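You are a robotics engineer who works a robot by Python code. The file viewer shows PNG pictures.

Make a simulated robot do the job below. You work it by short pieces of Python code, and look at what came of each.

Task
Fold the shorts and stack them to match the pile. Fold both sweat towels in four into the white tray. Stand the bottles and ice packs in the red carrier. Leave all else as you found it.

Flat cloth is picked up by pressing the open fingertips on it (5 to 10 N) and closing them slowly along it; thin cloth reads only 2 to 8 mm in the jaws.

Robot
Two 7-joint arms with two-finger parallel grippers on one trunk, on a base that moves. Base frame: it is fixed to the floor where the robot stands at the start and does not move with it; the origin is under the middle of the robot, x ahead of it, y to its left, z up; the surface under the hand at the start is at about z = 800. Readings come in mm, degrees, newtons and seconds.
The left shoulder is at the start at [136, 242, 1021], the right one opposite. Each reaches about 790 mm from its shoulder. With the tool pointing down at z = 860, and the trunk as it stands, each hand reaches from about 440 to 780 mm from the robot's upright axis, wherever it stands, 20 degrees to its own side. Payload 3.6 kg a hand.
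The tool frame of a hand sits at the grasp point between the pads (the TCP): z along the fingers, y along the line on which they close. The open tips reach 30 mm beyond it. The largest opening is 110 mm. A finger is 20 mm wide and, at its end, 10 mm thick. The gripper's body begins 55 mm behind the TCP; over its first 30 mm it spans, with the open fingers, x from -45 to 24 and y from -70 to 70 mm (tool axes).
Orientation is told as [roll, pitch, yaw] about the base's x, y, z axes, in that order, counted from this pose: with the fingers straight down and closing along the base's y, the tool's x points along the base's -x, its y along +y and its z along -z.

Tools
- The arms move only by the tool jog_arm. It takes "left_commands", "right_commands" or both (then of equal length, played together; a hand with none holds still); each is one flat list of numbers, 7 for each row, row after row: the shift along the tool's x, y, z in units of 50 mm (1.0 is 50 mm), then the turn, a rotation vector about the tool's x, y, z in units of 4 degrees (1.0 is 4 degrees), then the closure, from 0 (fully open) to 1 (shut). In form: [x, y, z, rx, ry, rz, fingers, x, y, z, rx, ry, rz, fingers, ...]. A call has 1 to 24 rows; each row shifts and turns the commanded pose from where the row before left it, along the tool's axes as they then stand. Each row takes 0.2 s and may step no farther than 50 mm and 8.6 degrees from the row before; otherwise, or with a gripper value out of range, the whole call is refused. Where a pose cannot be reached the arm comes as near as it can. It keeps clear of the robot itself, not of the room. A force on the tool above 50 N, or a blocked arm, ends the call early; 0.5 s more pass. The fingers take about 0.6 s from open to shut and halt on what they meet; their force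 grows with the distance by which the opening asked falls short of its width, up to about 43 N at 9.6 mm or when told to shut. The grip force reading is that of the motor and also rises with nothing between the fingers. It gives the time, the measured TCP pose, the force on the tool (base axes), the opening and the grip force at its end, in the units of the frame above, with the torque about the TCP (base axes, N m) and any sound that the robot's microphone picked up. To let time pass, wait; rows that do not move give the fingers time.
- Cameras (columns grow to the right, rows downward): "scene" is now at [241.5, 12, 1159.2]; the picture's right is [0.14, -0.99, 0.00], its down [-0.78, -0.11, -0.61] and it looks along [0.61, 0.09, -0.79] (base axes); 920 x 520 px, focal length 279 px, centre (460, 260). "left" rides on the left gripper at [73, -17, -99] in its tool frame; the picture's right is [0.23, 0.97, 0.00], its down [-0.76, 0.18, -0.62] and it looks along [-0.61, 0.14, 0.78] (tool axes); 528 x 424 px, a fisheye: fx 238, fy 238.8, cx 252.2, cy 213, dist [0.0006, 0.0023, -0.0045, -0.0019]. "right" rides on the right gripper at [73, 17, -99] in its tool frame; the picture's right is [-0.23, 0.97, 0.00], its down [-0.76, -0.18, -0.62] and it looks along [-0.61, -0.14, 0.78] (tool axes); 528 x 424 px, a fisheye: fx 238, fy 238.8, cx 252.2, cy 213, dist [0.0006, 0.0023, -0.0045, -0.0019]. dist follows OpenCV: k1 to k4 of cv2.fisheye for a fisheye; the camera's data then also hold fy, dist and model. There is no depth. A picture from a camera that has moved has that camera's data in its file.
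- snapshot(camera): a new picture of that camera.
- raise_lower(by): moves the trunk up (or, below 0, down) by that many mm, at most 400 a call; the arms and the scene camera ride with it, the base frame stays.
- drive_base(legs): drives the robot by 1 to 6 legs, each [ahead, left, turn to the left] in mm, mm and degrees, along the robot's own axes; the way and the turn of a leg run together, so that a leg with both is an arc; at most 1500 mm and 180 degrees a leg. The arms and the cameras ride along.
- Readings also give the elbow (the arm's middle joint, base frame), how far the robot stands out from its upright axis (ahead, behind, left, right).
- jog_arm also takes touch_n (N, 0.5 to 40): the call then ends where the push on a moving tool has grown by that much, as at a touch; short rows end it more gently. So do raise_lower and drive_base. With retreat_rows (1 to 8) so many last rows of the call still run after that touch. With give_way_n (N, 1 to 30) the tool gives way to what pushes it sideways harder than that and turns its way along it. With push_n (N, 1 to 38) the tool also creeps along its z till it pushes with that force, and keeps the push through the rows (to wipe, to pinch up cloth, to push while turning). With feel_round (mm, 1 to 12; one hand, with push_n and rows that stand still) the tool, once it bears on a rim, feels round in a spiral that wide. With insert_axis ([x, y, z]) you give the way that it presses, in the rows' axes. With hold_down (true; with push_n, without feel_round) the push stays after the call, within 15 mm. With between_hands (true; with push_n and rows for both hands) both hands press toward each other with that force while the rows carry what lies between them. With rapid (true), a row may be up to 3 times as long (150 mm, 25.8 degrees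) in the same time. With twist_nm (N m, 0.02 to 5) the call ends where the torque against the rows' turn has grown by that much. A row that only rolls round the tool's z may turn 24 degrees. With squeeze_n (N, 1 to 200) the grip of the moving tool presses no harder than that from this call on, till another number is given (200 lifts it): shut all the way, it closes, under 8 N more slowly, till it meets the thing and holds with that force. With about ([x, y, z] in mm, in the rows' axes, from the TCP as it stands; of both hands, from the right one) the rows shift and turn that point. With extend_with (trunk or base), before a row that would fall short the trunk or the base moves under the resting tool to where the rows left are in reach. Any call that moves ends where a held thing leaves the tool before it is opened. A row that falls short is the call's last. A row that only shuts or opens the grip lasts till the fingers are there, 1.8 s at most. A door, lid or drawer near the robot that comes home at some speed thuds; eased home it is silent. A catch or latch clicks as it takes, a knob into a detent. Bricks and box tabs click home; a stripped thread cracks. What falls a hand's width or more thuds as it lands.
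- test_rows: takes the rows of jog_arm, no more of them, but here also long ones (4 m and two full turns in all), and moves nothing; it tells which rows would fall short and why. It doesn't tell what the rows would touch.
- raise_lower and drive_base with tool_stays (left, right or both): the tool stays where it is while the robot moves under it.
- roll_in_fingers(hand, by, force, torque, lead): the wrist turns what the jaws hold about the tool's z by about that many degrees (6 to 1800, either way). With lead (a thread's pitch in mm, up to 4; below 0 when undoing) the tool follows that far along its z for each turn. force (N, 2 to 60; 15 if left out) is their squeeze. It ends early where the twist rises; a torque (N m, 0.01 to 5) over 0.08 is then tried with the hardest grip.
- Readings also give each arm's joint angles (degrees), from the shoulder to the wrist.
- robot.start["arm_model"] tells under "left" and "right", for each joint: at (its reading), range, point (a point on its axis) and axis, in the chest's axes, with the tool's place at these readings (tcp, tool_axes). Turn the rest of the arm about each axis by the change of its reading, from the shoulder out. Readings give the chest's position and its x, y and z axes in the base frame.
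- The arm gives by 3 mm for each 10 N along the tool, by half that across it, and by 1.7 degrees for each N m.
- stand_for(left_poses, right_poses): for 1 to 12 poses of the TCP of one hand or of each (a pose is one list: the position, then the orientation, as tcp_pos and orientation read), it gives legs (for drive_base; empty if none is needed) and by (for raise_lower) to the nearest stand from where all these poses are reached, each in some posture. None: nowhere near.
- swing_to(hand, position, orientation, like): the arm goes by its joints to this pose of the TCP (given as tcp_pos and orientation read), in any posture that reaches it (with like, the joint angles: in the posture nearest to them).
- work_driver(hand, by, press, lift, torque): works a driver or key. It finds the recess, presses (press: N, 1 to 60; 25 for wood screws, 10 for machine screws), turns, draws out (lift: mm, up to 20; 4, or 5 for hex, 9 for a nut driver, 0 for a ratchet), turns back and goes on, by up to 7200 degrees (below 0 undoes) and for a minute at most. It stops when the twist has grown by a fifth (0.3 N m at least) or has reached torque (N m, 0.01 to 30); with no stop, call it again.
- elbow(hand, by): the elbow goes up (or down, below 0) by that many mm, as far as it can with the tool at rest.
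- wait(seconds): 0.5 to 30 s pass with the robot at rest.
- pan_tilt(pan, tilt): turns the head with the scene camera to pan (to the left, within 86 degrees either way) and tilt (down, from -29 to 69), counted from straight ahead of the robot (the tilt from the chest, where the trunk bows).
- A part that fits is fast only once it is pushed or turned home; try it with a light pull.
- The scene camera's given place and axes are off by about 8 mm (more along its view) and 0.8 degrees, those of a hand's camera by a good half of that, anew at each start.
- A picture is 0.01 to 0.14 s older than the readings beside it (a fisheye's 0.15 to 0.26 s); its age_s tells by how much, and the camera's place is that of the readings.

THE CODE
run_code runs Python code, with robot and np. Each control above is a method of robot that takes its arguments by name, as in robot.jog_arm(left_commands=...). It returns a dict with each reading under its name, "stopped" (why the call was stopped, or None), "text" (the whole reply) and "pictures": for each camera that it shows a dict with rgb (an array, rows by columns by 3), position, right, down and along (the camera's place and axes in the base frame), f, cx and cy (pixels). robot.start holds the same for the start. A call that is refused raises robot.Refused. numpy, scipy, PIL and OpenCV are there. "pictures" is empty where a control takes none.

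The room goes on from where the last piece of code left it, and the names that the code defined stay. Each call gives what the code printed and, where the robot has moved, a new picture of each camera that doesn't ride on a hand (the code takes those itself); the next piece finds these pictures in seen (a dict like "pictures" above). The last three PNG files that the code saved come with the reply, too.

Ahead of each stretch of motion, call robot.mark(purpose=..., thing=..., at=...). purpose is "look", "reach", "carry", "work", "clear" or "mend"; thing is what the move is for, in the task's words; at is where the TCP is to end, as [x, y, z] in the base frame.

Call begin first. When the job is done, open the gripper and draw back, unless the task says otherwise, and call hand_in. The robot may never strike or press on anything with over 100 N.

Request:
begin()

```text
The code runs in /workdir/runs/start0.
time_s: 0.0
left_tcp_pos: [246.0, 580.3, 1014.8]
left_orientation: [0.2, -0.3, -0.3]
left_wrist_force: [0.0, 0.0, 0.0]
left_wrist_torque: [0.0, 0.0, 0.0]
left_finger_gap: 110.0
left_grasp_force: 0.1
left_joint angles: [129.3, 15.6, 64.4, 108.1, 19.9, 127.2, 3.8]
left_elbow: [407.0, 351.0, 1134.8]
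right_tcp_pos: [405.2, -74.4, 1050.9]
right_orientation: [0.0, 0.5, 0.1]
right_wrist_force: [0.0, 0.0, 0.0]
right_wrist_torque: [0.0, 0.0, 0.0]
right_finger_gap: 110.0
right_grasp_force: 0.1
right_joint angles: [141.4, 26.7, -82.4, 111.4, -96.3, 122.5, -132.9]
right_elbow: [380.0, -356.1, 1181.0]
trunk travel left (down, up): [-141.0, 622.0]
robot x, y, heading: [-2.4, 4.1, 0.3]
stands out: [480.0, 300.0, 650.0, 420.0]
chest position: [117.5, 0.0, 1027.4]
chest axes: [[0.9457, 0.0, -0.325], [0.0, 1.0, -0.0001], [0.325, 0.0001, 0.9457]]
head pan, tilt: [8.3, 52.2]
at 0 s; pictures: scene
```

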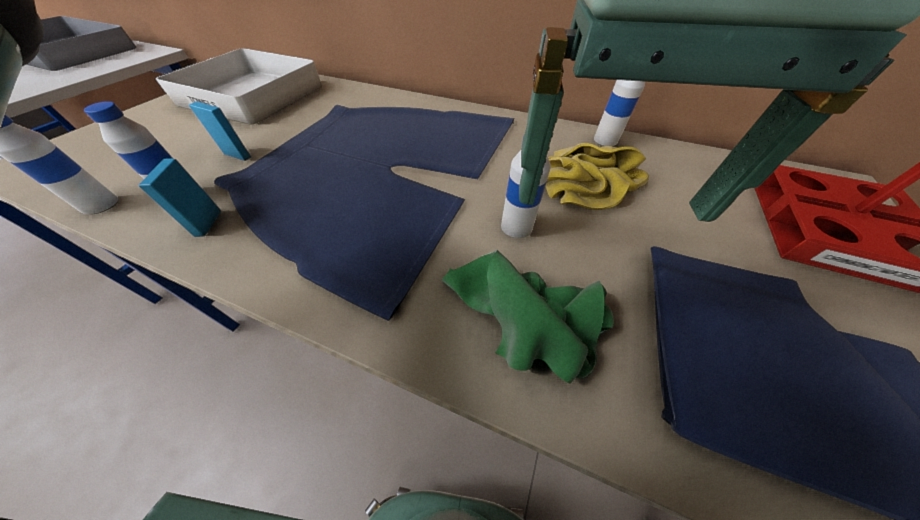

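```python
from PIL import Image
import cv2
print(robot.start.keys())
print({k:v for k,v in robot.start.items() if k not in ('pictures','text')})
for c in ['scene','left','right']:
    r=robot.snapshot(camera=c)
    p=r['pictures'][c]
    print(c,{k:v for k,v in p.items() if k!='rgb'})
    im=Image.fromarray(p['rgb']); im=im.resize((im.width*2,im.height*2),Image.LANCZOS); im.save(f'{c}0.png')
```

```text
dict_keys(['stopped', 'text', 'time_s', 'left_tcp_pos', 'left_orientation', 'left_wrist_force', 'left_wrist_torque', 'left_finger_gap', 'left_grasp_force', 'left_joint angles', 'left_elbow', 'right_tcp_pos', 'right_orientation', 'right_wrist_force', 'right_wrist_torque', 'right_finger_gap', 'right_grasp_force', 'right_joint angles', 'right_elbow', 'trunk travel left (down, up)', 'robot x, y, heading', 'stands out', 'chest position', 'chest axes', 'head pan, tilt', 'pictures', 'arm_model'])
{'stopped': None, 'time_s': 0.0, 'left_tcp_pos': [246.0, 580.3, 1014.8], 'left_orientation': [0.2, -0.3, -0.3], 'left_wrist_force': [0.0, 0.0, 0.0], 'left_wrist_torque': [0.0, 0.0, 0.0], 'left_finger_gap': 110.0, 'left_grasp_force': 0.1, 'left_joint angles': [129.3, 15.6, 64.4, 108.1, 19.9, 127.2, 3.8], 'left_elbow': [407.0, 351.0, 1134.8], 'right_tcp_pos': [405.2, -74.4, 1050.9], 'right_orientation': [0.0, 0.5, 0.1], 'right_wrist_force': [0.0, 0.0, 0.0], 'right_wrist_torque': [0.0, 0.0, 0.0], 'right_finger_gap': 110.0, 'right_grasp_force': 0.1, 'right_joint angles': [141.4, 26.7, -82.4, 111.4, -96.3, 122.5, -132.9], 'right_elbow': [380.0, -356.1, 1181.0], 'trunk travel left (down, up)': [-141.0, 622.0], 'robot x, y, heading': [-2.4, 4.1, 0.3], 'stands out': [480.0, 300.0, 650.0, 420.0], 'chest position': [117.5, 0.0, 1027.4], 'chest axes': [[0.9457, 0.0, -0.325], [0.0, 1.0, -0.0001],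 [0.325, 0.0001, 0.9457]], 'head pan, tilt': [8.3, 52.2], 'arm_model': {'left': {'at': [129.28, 15.56, 64.36, 108.12, 19.88, 127.24, 3.77], 'range': [[-66.0, 170.0], [-23.0, 147.0], [-147.0, 147.0], [2.0, 144.0], [-164.0, 164.0], [-164.0, 164.0], [-172.0, 172.0]], 'point': [[19.3, 173.5, 0.1], [19.3, 241.6, 0.1], [89.0, 266.7, 57.3], [238.3, 350.6, 195.9], [193.0, 434.3, 212.9], [61.8, 579.6, 209.5], [80.0, 579.7, 157.6]], 'axis': [[0.0, -1.0, -0.0001], [-0.6336, -0.0001, 0.7736], [-0.7453, -0.2682, -0.6104], [-0.4814, -0.417, 0.7709], [0.6702, -0.742, 0.0171], [-0.2231, -0.8653, 0.4489], [-0.3314, -0.0031, 0.9435]], 'slides': [False, False, False, False, False, False, False], 'tcp': [124.7, 580.2, 30.3], 'tool_axes': [[-0.9435, 0.0056, -0.3313], [0.0043, 1.0, 0.0048], [0.3314, 0.0031, -0.9435]]}, 'right': {'at': [141.37, 26.73, -82.38, 111.39, -96.32, 122.49, -132.88], 'range': [[-66.0, 170.0], [-23.0, 147.0], [-147.0, 147.0], [2.0, 144.0], [-164.0, 164.0], [-164.0, 164.0], [-172.0, 172.0]], 'point': [[19.3, -173.8, 0.1], [19.3, -241.8, 0.1], [71.4, -283.9, 65.4], [198.2, -356.4, 230.4], [211.4, -268.1, 267.5], [203.4, -74.5, 296.3], [220.8, -74.6, 244.1]], 'axis': [[0.0, -1.0, -0.0001], [0.7816, 0.0001, -0.6238], [0.5572, -0.4498, 0.698], [-0.8119, -0.1186, 0.5717], [-0.0409, 0.9883, 0.1469], [-0.4442, 0.5882, -0.6758], [0.3166, -0.0003, -0.9486]], 'slides': [False, False, False, False, False, False, False], 'tcp': [263.6, -74.6, 116.1], 'tool_axes': [[-0.9486, -0.0014, -0.3166], [-0.0012, 1.0, -0.0008], [0.3166, -0.0003, -0.9486]]}}}
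scene {'position': array([ 241.5,   12. , 1159.2]), 'right': array([ 0.1449, -0.9894,  0.    ]), 'down': array([-0.7824, -0.1146, -0.6121]), 'along': array([ 0.6057,  0.0887, -0.7908]), 'f': 278.8, 'cx': 460.0, 'cy': 260.0, 'age_s': 0.028}
left {'position': array([ 171.5,  563.9, 1113.2]), 'right': array([-0.2213,  0.9752,  0.0014]), 'down': array([0.7592, 0.1714, 0.6279]), 'along': array([ 0.6121,  0.14  , -0.7783]), 'f': 238.0, 'cx': 252.2, 'cy': 213.0, 'fy': 238.8, 'dist': array([ 0.0006,  0.0023, -0.0045, -0.0019]), 'model': 'fisheye', 'age_s': 0.235}
right {'position': array([ 333.4,  -56.8, 1150.9]), 'right': array([ 0.2262,  0.9741, -0.0028]), 'down': array([ 0.768 , -0.1765,  0.6158]), 'along': array([ 0.5992, -0.1415, -0.788 ]), 'f': 238.0, 'cx': 252.2, 'cy': 213.0, 'fy': 238.8, 'dist': array([ 0.0006,  0.0023, -0.0045, -0.0019]), 'model': 'fisheye', 'age_s': 0.197}
at 0 s; pictures: scene0.png, left0.png, right0.png
```

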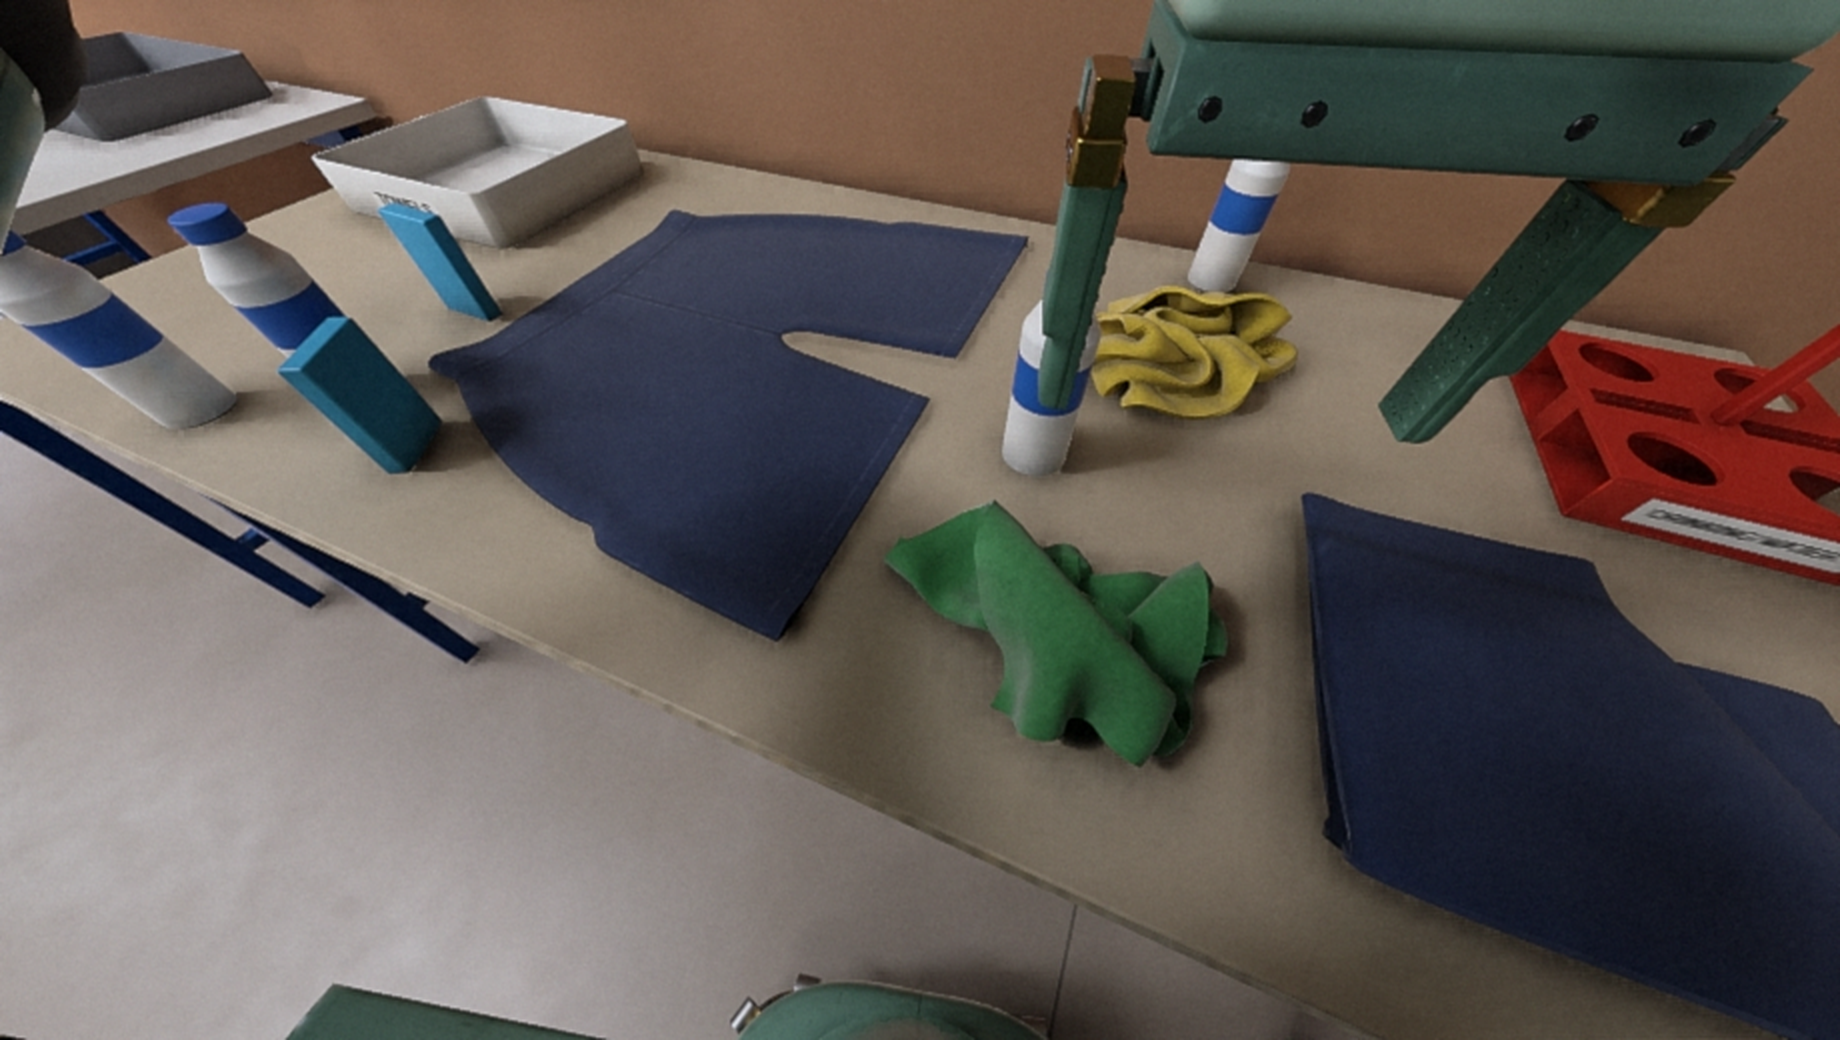

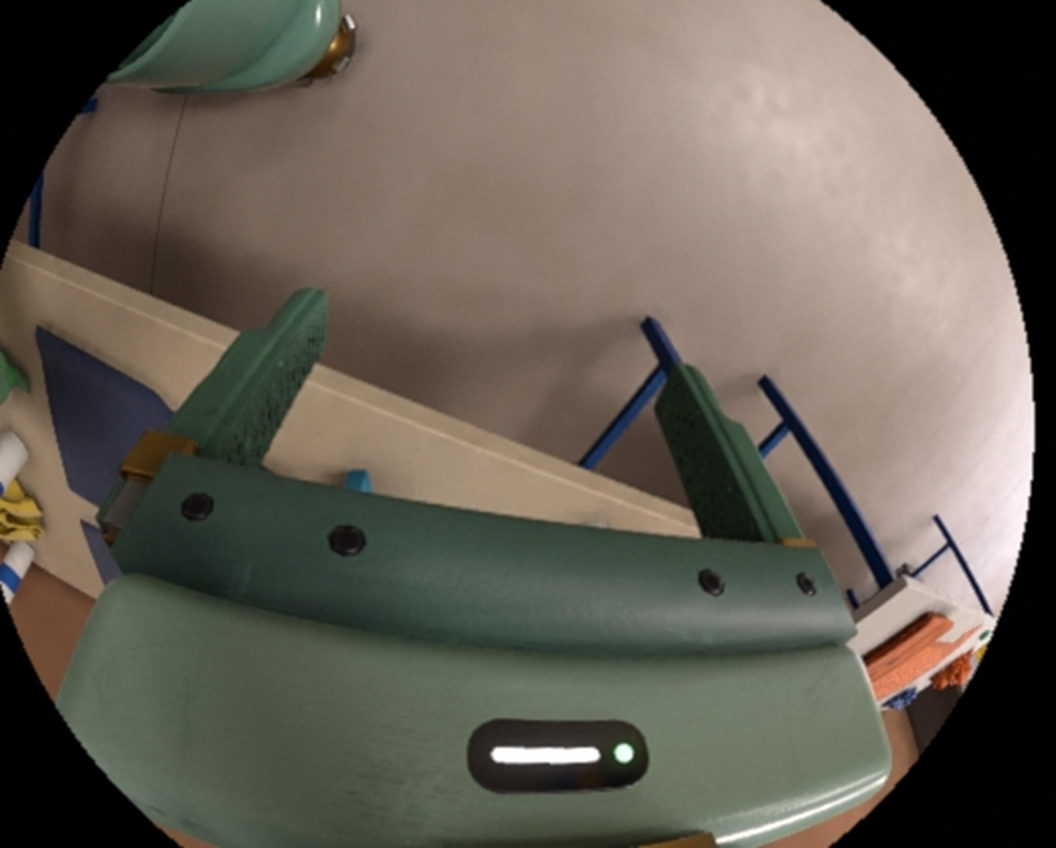

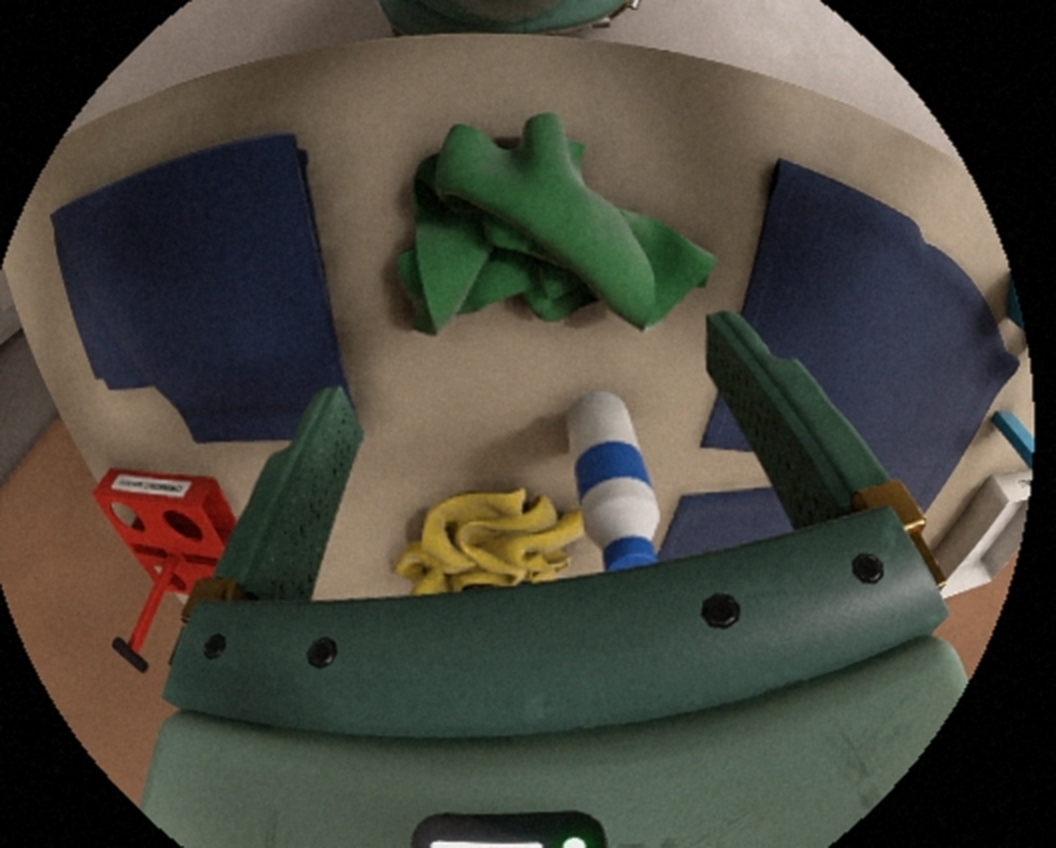

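```python
from PIL import Image, ImageDraw
from scipy.spatial.transform import Rotation as Rot
import pickle, time
np.set_printoptions(precision=1,suppress=True,linewidth=150)
def ray(p,u,v):
    if p.get('model')=='fisheye':
        K=np.array([[p['f'],0,p['cx']],[0,p['fy'],p['cy']],[0,0,1.]])
        xd=(u-p['cx'])/p['f']; yd=(v-p['cy'])/p['fy']; td=np.hypot(xd,yd); k=p['dist']
        t=td
        for _ in range(20):
            t=td/(1+k[0]*t**2+k[1]*t**4+k[2]*t**6+k[3]*t**8)
        s=np.sin(t)/max(td,1e-9)
        d=xd*s*np.array(p['right'])+yd*s*np.array(p['down'])+np.cos(t)*np.array(p['along'])
    else:
        d=(u-p['cx'])/p['f']*np.array(p['right'])+(v-p['cy'])/p['f']*np.array(p['down'])+np.array(p['along'])
    return d/np.linalg.norm(d)
def hit(p,u,v,z=800):
    d=ray(p,u,v); o=np.array(p['position']); return o+d*(z-o[2])/d[2]
def proj(p,P):
    P=np.asarray(P,float)-np.array(p['position'])
    x=P@np.array(p['right']); y=P@np.array(p['down']); z=P@np.array(p['along'])
    if p.get('model')=='fisheye':
        r=np.hypot(x,y); t=np.arctan2(r,z); k=p['dist']
        td=t*(1+k[0]*t**2+k[1]*t**4+k[2]*t**6+k[3]*t**8)
        u=p['cx']+p['f']*td*x/np.maximum(r,1e-9); v=p['cy']+p['fy']*td*y/np.maximum(r,1e-9)
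        bad=t>1.3
    else:
        zz=np.maximum(z,1e-6)
        u=p['cx']+p['f']*x/zz; v=p['cy']+p['f']*y/zz; bad=z<1
    return np.stack([np.where(bad,-1e4,u),np.where(bad,-1e4,v)],-1)
def tri(obs):
    A=np.zeros((3,3));b=np.zeros(3)
    for p,u,v in obs:
        d=ray(p,u,v);M=np.eye(3)-np.outer(d,d);A+=M;b+=M@np.array(p['position'])
    X=np.linalg.solve(A,b)
    return X,[np.round(proj(p,X)-[u,v],1) for p,u,v in obs]
def ortho(p,xr,yr,z=800,s=1.0,grid=100,name=None,gain=1.0,marks=()):
    # image up = +x, image left = +y
    W=int((yr[1]-yr[0])*s);H=int((xr[1]-xr[0])*s)
    yy=yr[1]-(np.arange(W)+.5)/s; xx=xr[1]-(np.arange(H)+.5)/s
    X,Y=np.meshgrid(xx,yy,indexing='ij')
    uv=proj(p,np.stack([X,Y,np.full_like(X,z)],-1)).astype(np.float32)
    im=cv2.remap(np.ascontiguousarray(p['rgb']),uv[...,0]-0.5,uv[...,1]-0.5,cv2.INTER_CUBIC)
    if gain!=1: im=(255*(im/255.)**(1/gain)).astype(np.uint8)
    I=Image.fromarray(im);D=ImageDraw.Draw(I,'RGBA')
    if grid:
        for x in range(int(np.ceil(xr[0]/grid))*grid,int(xr[1])+1,grid):
            r=(xr[1]-x)*s;D.line([(0,r),(W,r)],fill=(255,255,255,70));D.text((2,r),str(x),fill=(255,255,0,255))
        for y in range(int(np.ceil(yr[0]/grid))*grid,int(yr[1])+1,grid):
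            c=(yr[1]-y)*s;D.line([(c,0),(c,H)],fill=(255,255,255,70));D.text((c+2,2),str(y),fill=(255,255,0,255))
    for m in marks:
        c=(yr[1]-m[1])*s;r=(xr[1]-m[0])*s;D.ellipse([c-3,r-3,c+3,r+3],outline=(255,0,255,255))
    if name:I.save(name)
    return I
def crop(p,box,s=4,name='crop.png',gain=1.0,grid=20,pts=()):
    im=p['rgb']
    if gain!=1: im=(255*(im/255.)**(1/gain)).astype(np.uint8)
    I=Image.fromarray(im).crop(box);I=I.resize((int(I.width*s),int(I.height*s)),Image.BICUBIC);D=ImageDraw.Draw(I,'RGBA')
    if grid:
        for u in range(-(-box[0]//grid)*grid,box[2],grid):
            D.line([((u-box[0])*s,0),((u-box[0])*s,8)],fill=(255,255,0,255));D.text(((u-box[0])*s+2,8),str(u),fill=(255,255,0,255))
        for v in range(-(-box[1]//grid)*grid,box[3],grid):
            D.line([(0,(v-box[1])*s),(8,(v-box[1])*s)],fill=(255,255,0,255));D.text((10,(v-box[1])*s-4),str(v),fill=(255,255,0,255))
    for P in pts:
        u,v=proj(p,P);c=(u-box[0])*s;r=(v-box[1])*s;D.ellipse([c-3,r-3,c+3,r+3],outline=(255,0,255,255))
    if name:I.save(name)
    return I
def snap(c): return robot.snapshot(camera=c)['pictures'][c]
S0=snap('scene');R0=snap('right');L0=snap('left')
ortho(S0,(100,1200),(-700,1200),s=0.9,name='o1.png',gain=1.3)
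ortho(R0,(100,1200),(-900,1000),s=0.9,name='o2.png',gain=1.3)
```

```text
at 0 s; pictures: o1.png, o2.png
```

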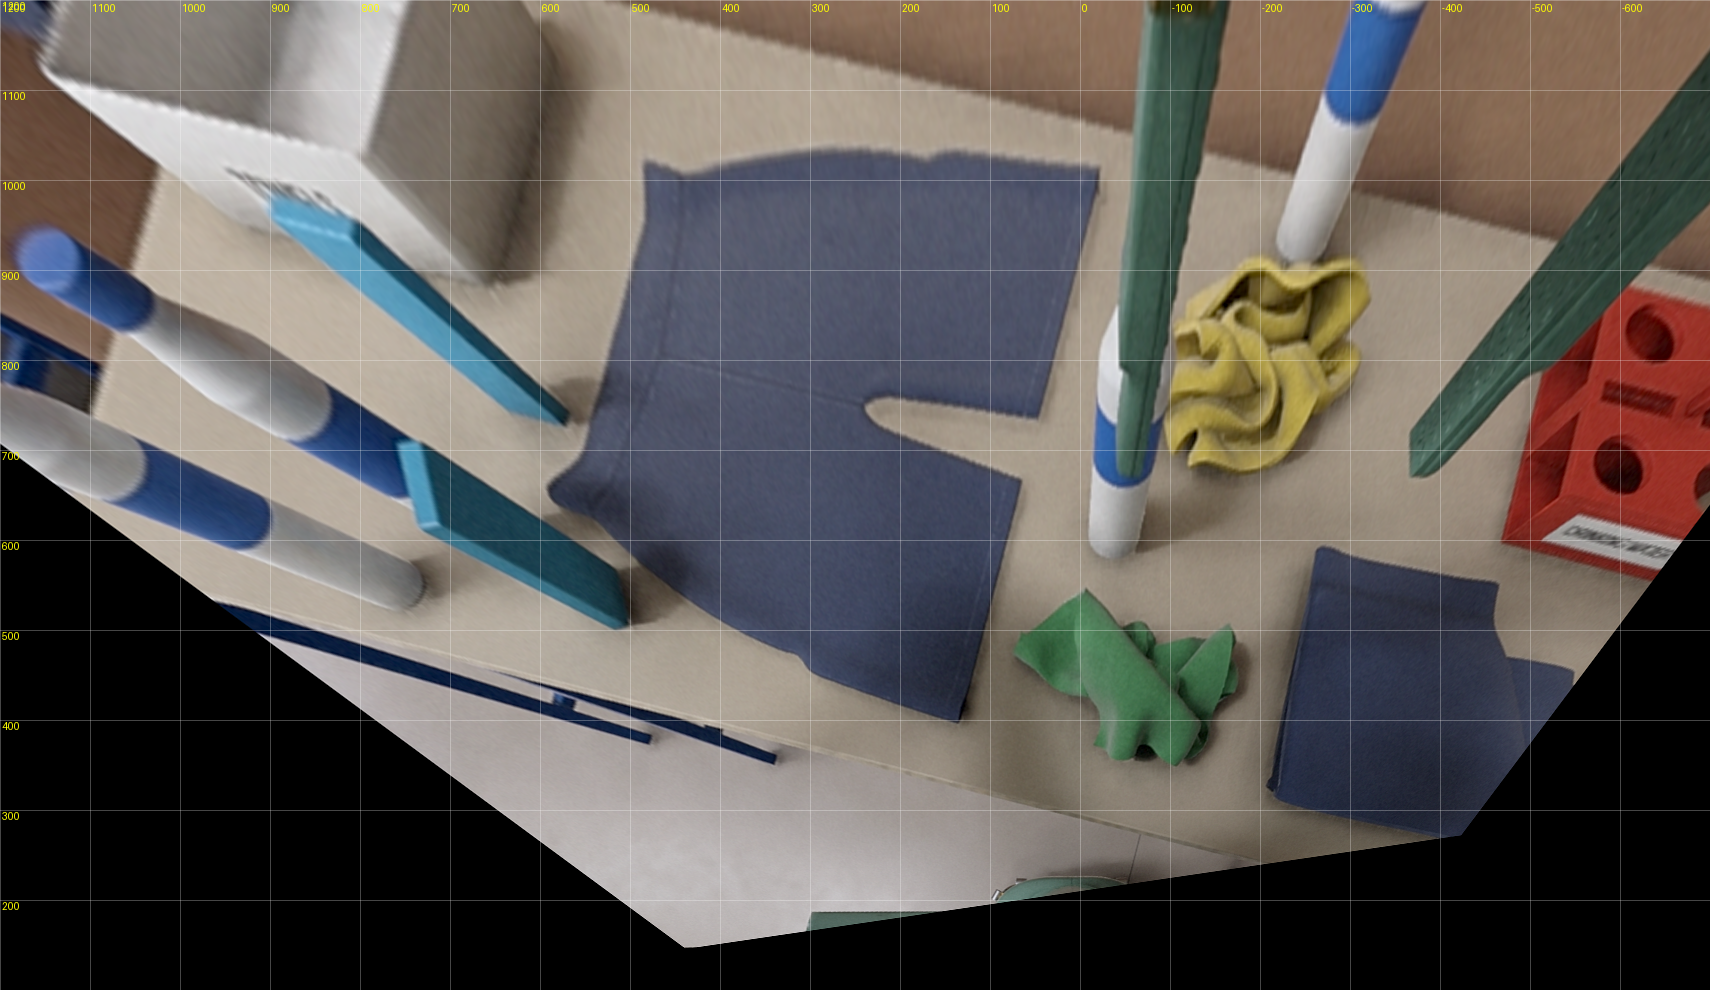

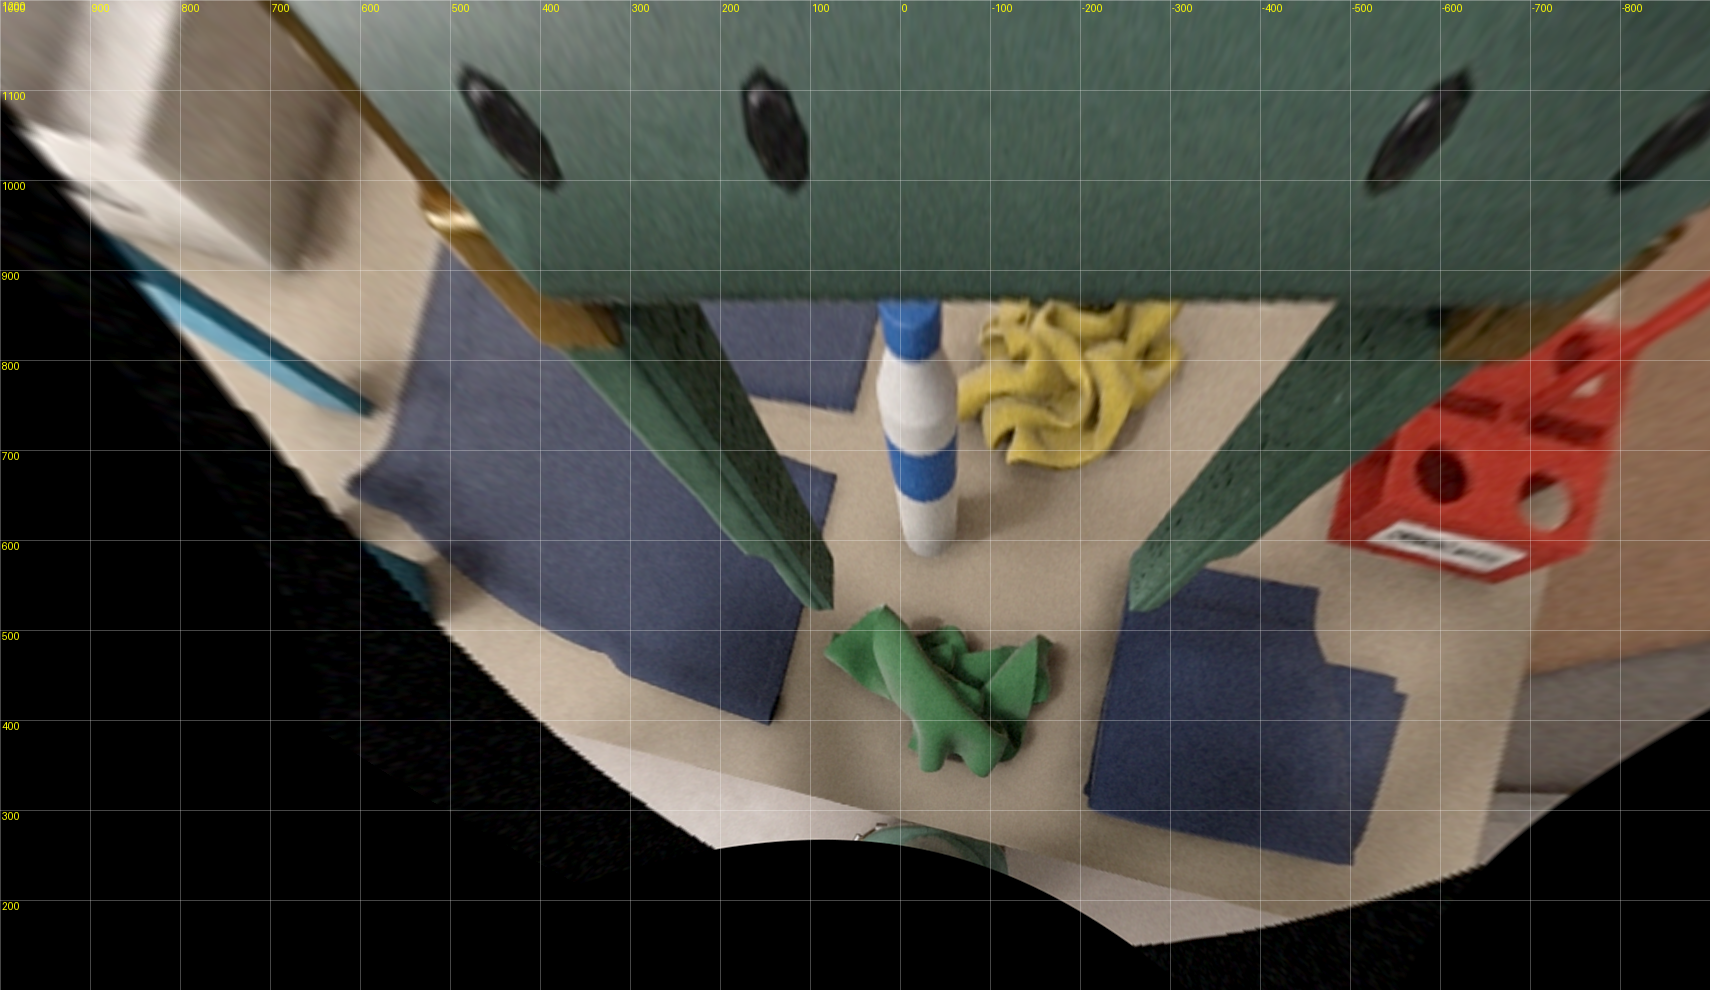

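```python
def snapavg(c,n=6):
    ps=[snap(c) for _ in range(n)]
    p=dict(ps[-1]); p['rgb']=np.mean([q['rgb'].astype(np.float32) for q in ps],0).round().astype(np.uint8); return p
S0=snapavg('scene');R0=snapavg('right')
crop(S0,(630,220,920,520),s=4,name='c1.png',gain=2.0)
crop(R0,(10,50,200,240),s=6,name='c2.png',gain=2.0)
crop(S0,(190,80,540,340),s=4,name='c3.png',gain=1.8)
print(robot.snapshot(camera='scene')['text'])
```

```text
taken
at 0 s; pictures: c1.png, c2.png, c3.png
```

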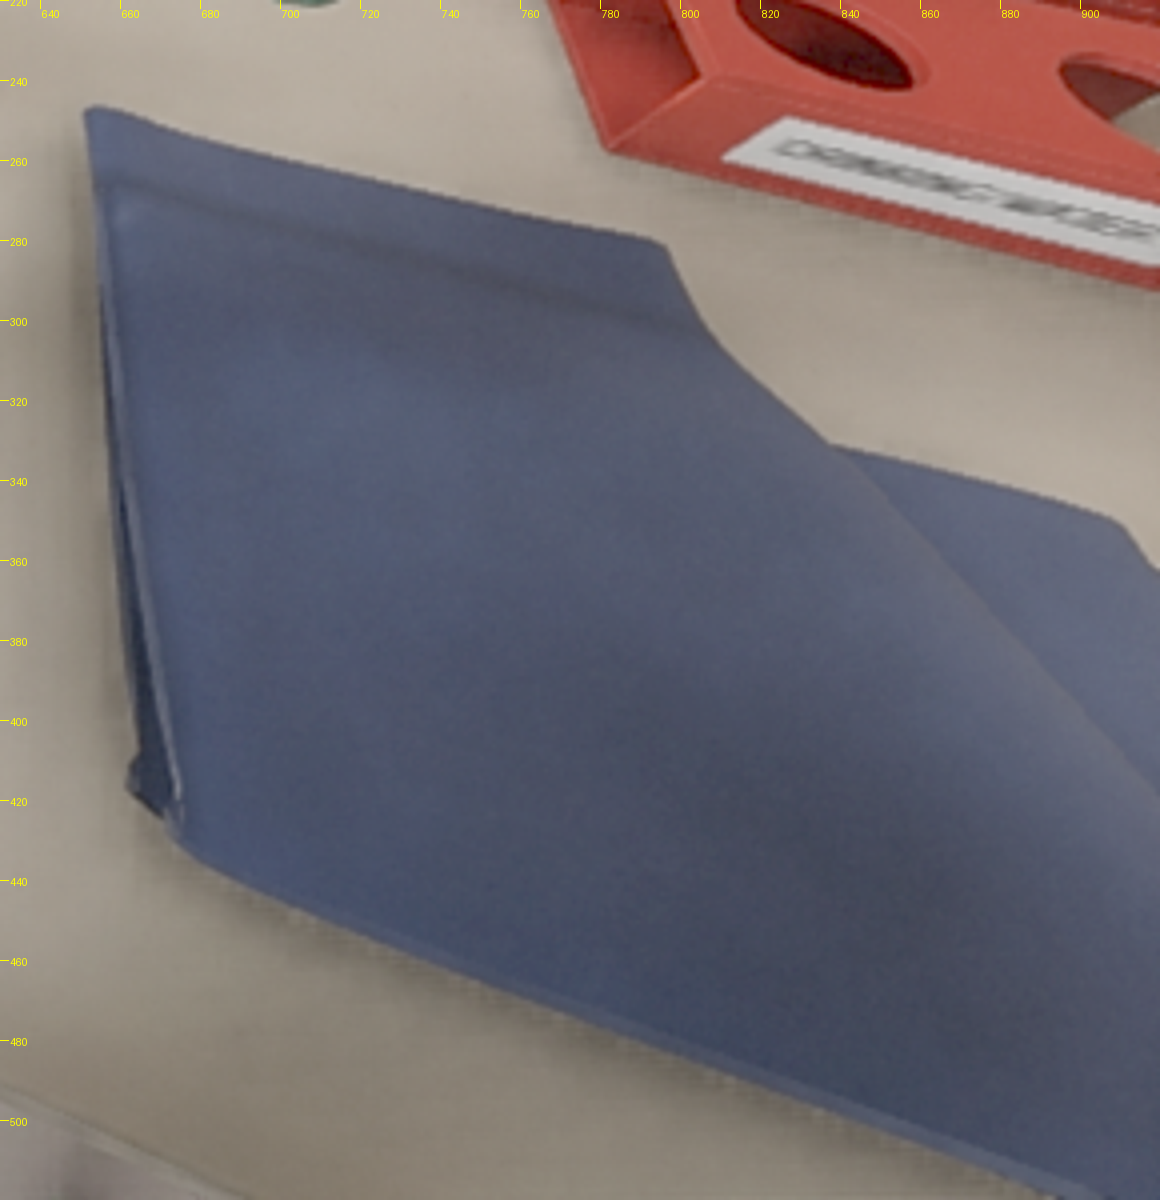

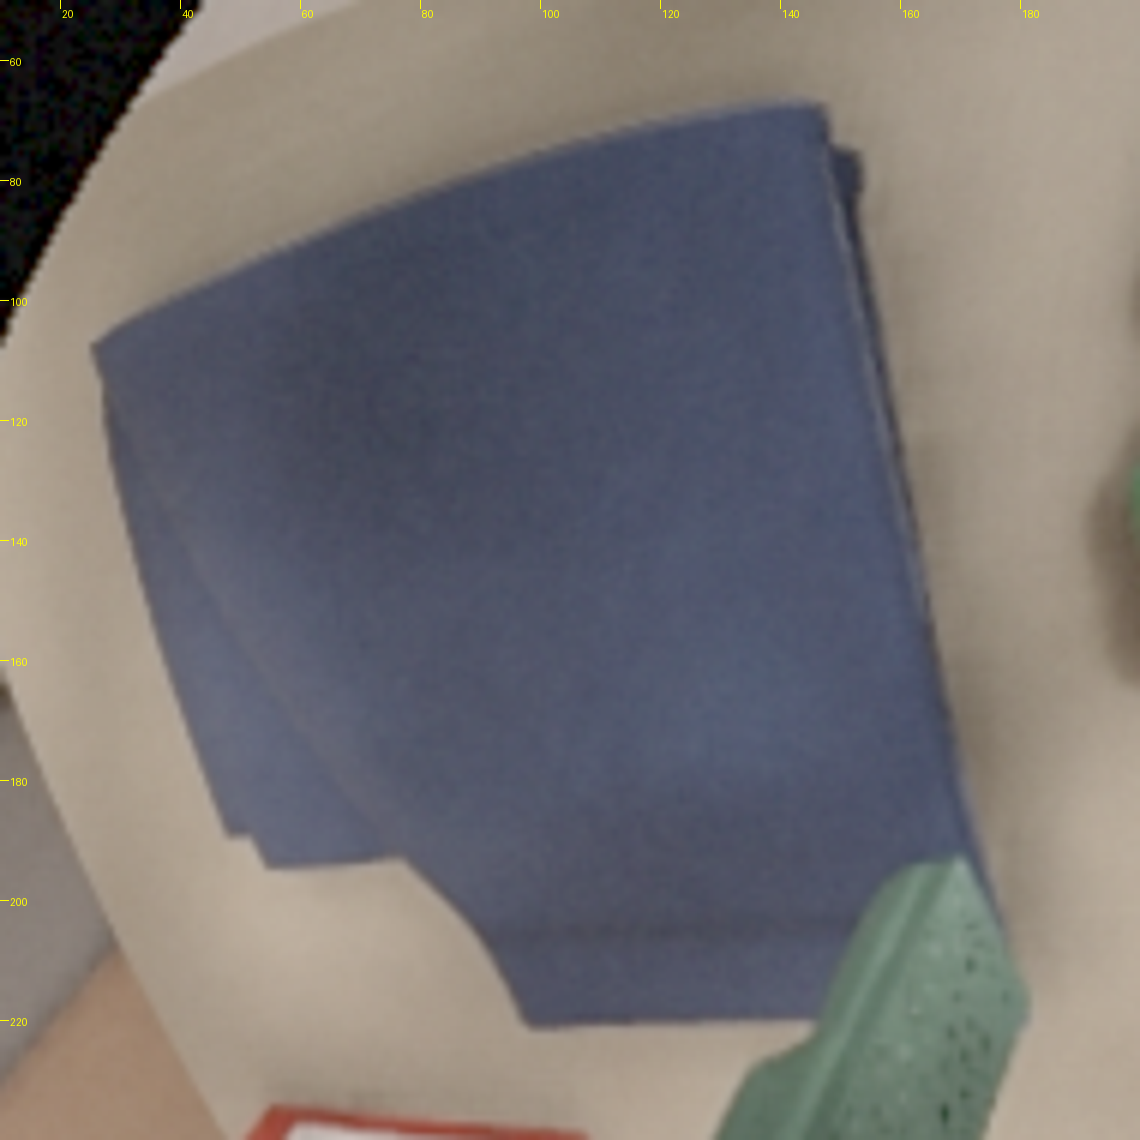

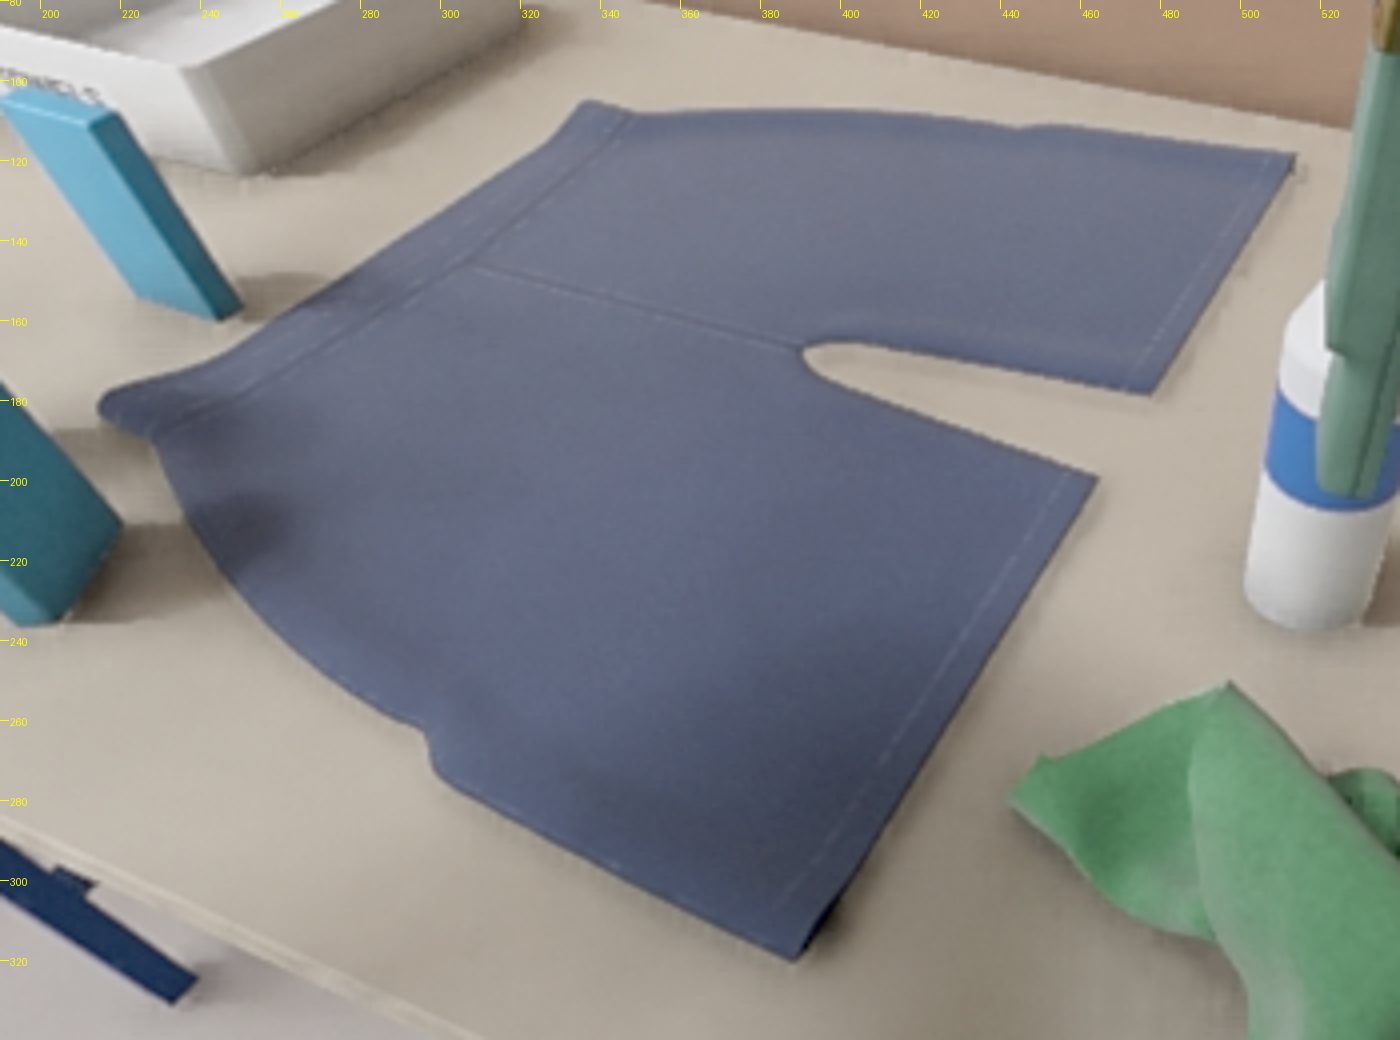

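```python
robot.mark(purpose='look',thing='pile and red carrier',at=[405,-74,1051])
r=robot.pan_tilt(pan=-50,tilt=35)
print(r['text'])
S1=snapavg('scene')
crop(S1,(0,0,920,520),s=2,name='c1.png',gain=1.4,grid=50)
robot.mark(purpose='look',thing='bottles, ice packs and white tray',at=[246,580,1015])
r=robot.pan_tilt(pan=42,tilt=28)
S2=snapavg('scene')
crop(S2,(0,0,920,520),s=2,name='c2.png',gain=1.2,grid=50)
for p in (S1,S2): print({k:v for k,v in p.items() if k!='rgb'})
```

```text
time_s: 1.7
left_tcp_pos: [246.4, 580.4, 1014.9]
left_orientation: [0.2, -0.3, -0.3]
left_wrist_force: [0.1, -0.2, 0.0]
left_wrist_torque: [0.03, 0.01, -0.01]
left_finger_gap: 110.0
left_grasp_force: 0.0
left_joint angles: [129.2, 15.5, 64.4, 108.1, 19.9, 127.3, 3.8]
left_elbow: [407.0, 351.0, 1134.8]
right_tcp_pos: [405.5, -74.4, 1050.9]
right_orientation: [0.0, 0.6, 0.1]
right_wrist_force: [-0.2, -0.3, 0.1]
right_wrist_torque: [0.04, -0.03, 0.0]
right_finger_gap: 110.0
right_grasp_force: 0.0
right_joint angles: [141.4, 26.7, -82.4, 111.3, -96.3, 122.5, -133.0]
right_elbow: [380.0, -356.1, 1181.0]
trunk travel left (down, up): [-141.0, 622.0]
robot x, y, heading: [-2.4, 4.1, 0.3]
stands out: [480.0, 300.0, 650.0, 420.0]
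chest position: [117.4, 0.0, 1027.4]
chest axes: [[0.9457, 0.0, -0.325], [0.0, 1.0, -0.0001], [0.325, 0.0001, 0.9457]]
head pan, tilt: [-50.1, 34.9]
{'position': array([ 223.1,  -74. , 1186.3]), 'right': array([-0.8, -0.6,  0. ]), 'down': array([-0.4,  0.4, -0.8]), 'along': array([ 0.5, -0.6, -0.6]), 'f': 278.8, 'cx': 460.0, 'cy': 260.0, 'age_s': 0.043}
{'position': array([ 235.9,   67.2, 1198.3]), 'right': array([ 0.7, -0.7, -0. ]), 'down': array([-0.3, -0.3, -0.9]), 'along': array([ 0.7,  0.6, -0.5]), 'f': 278.8, 'cx': 460.0, 'cy': 260.0, 'age_s': 0.05}
at 4 s; pictures: scene, c1.png, c2.png
```

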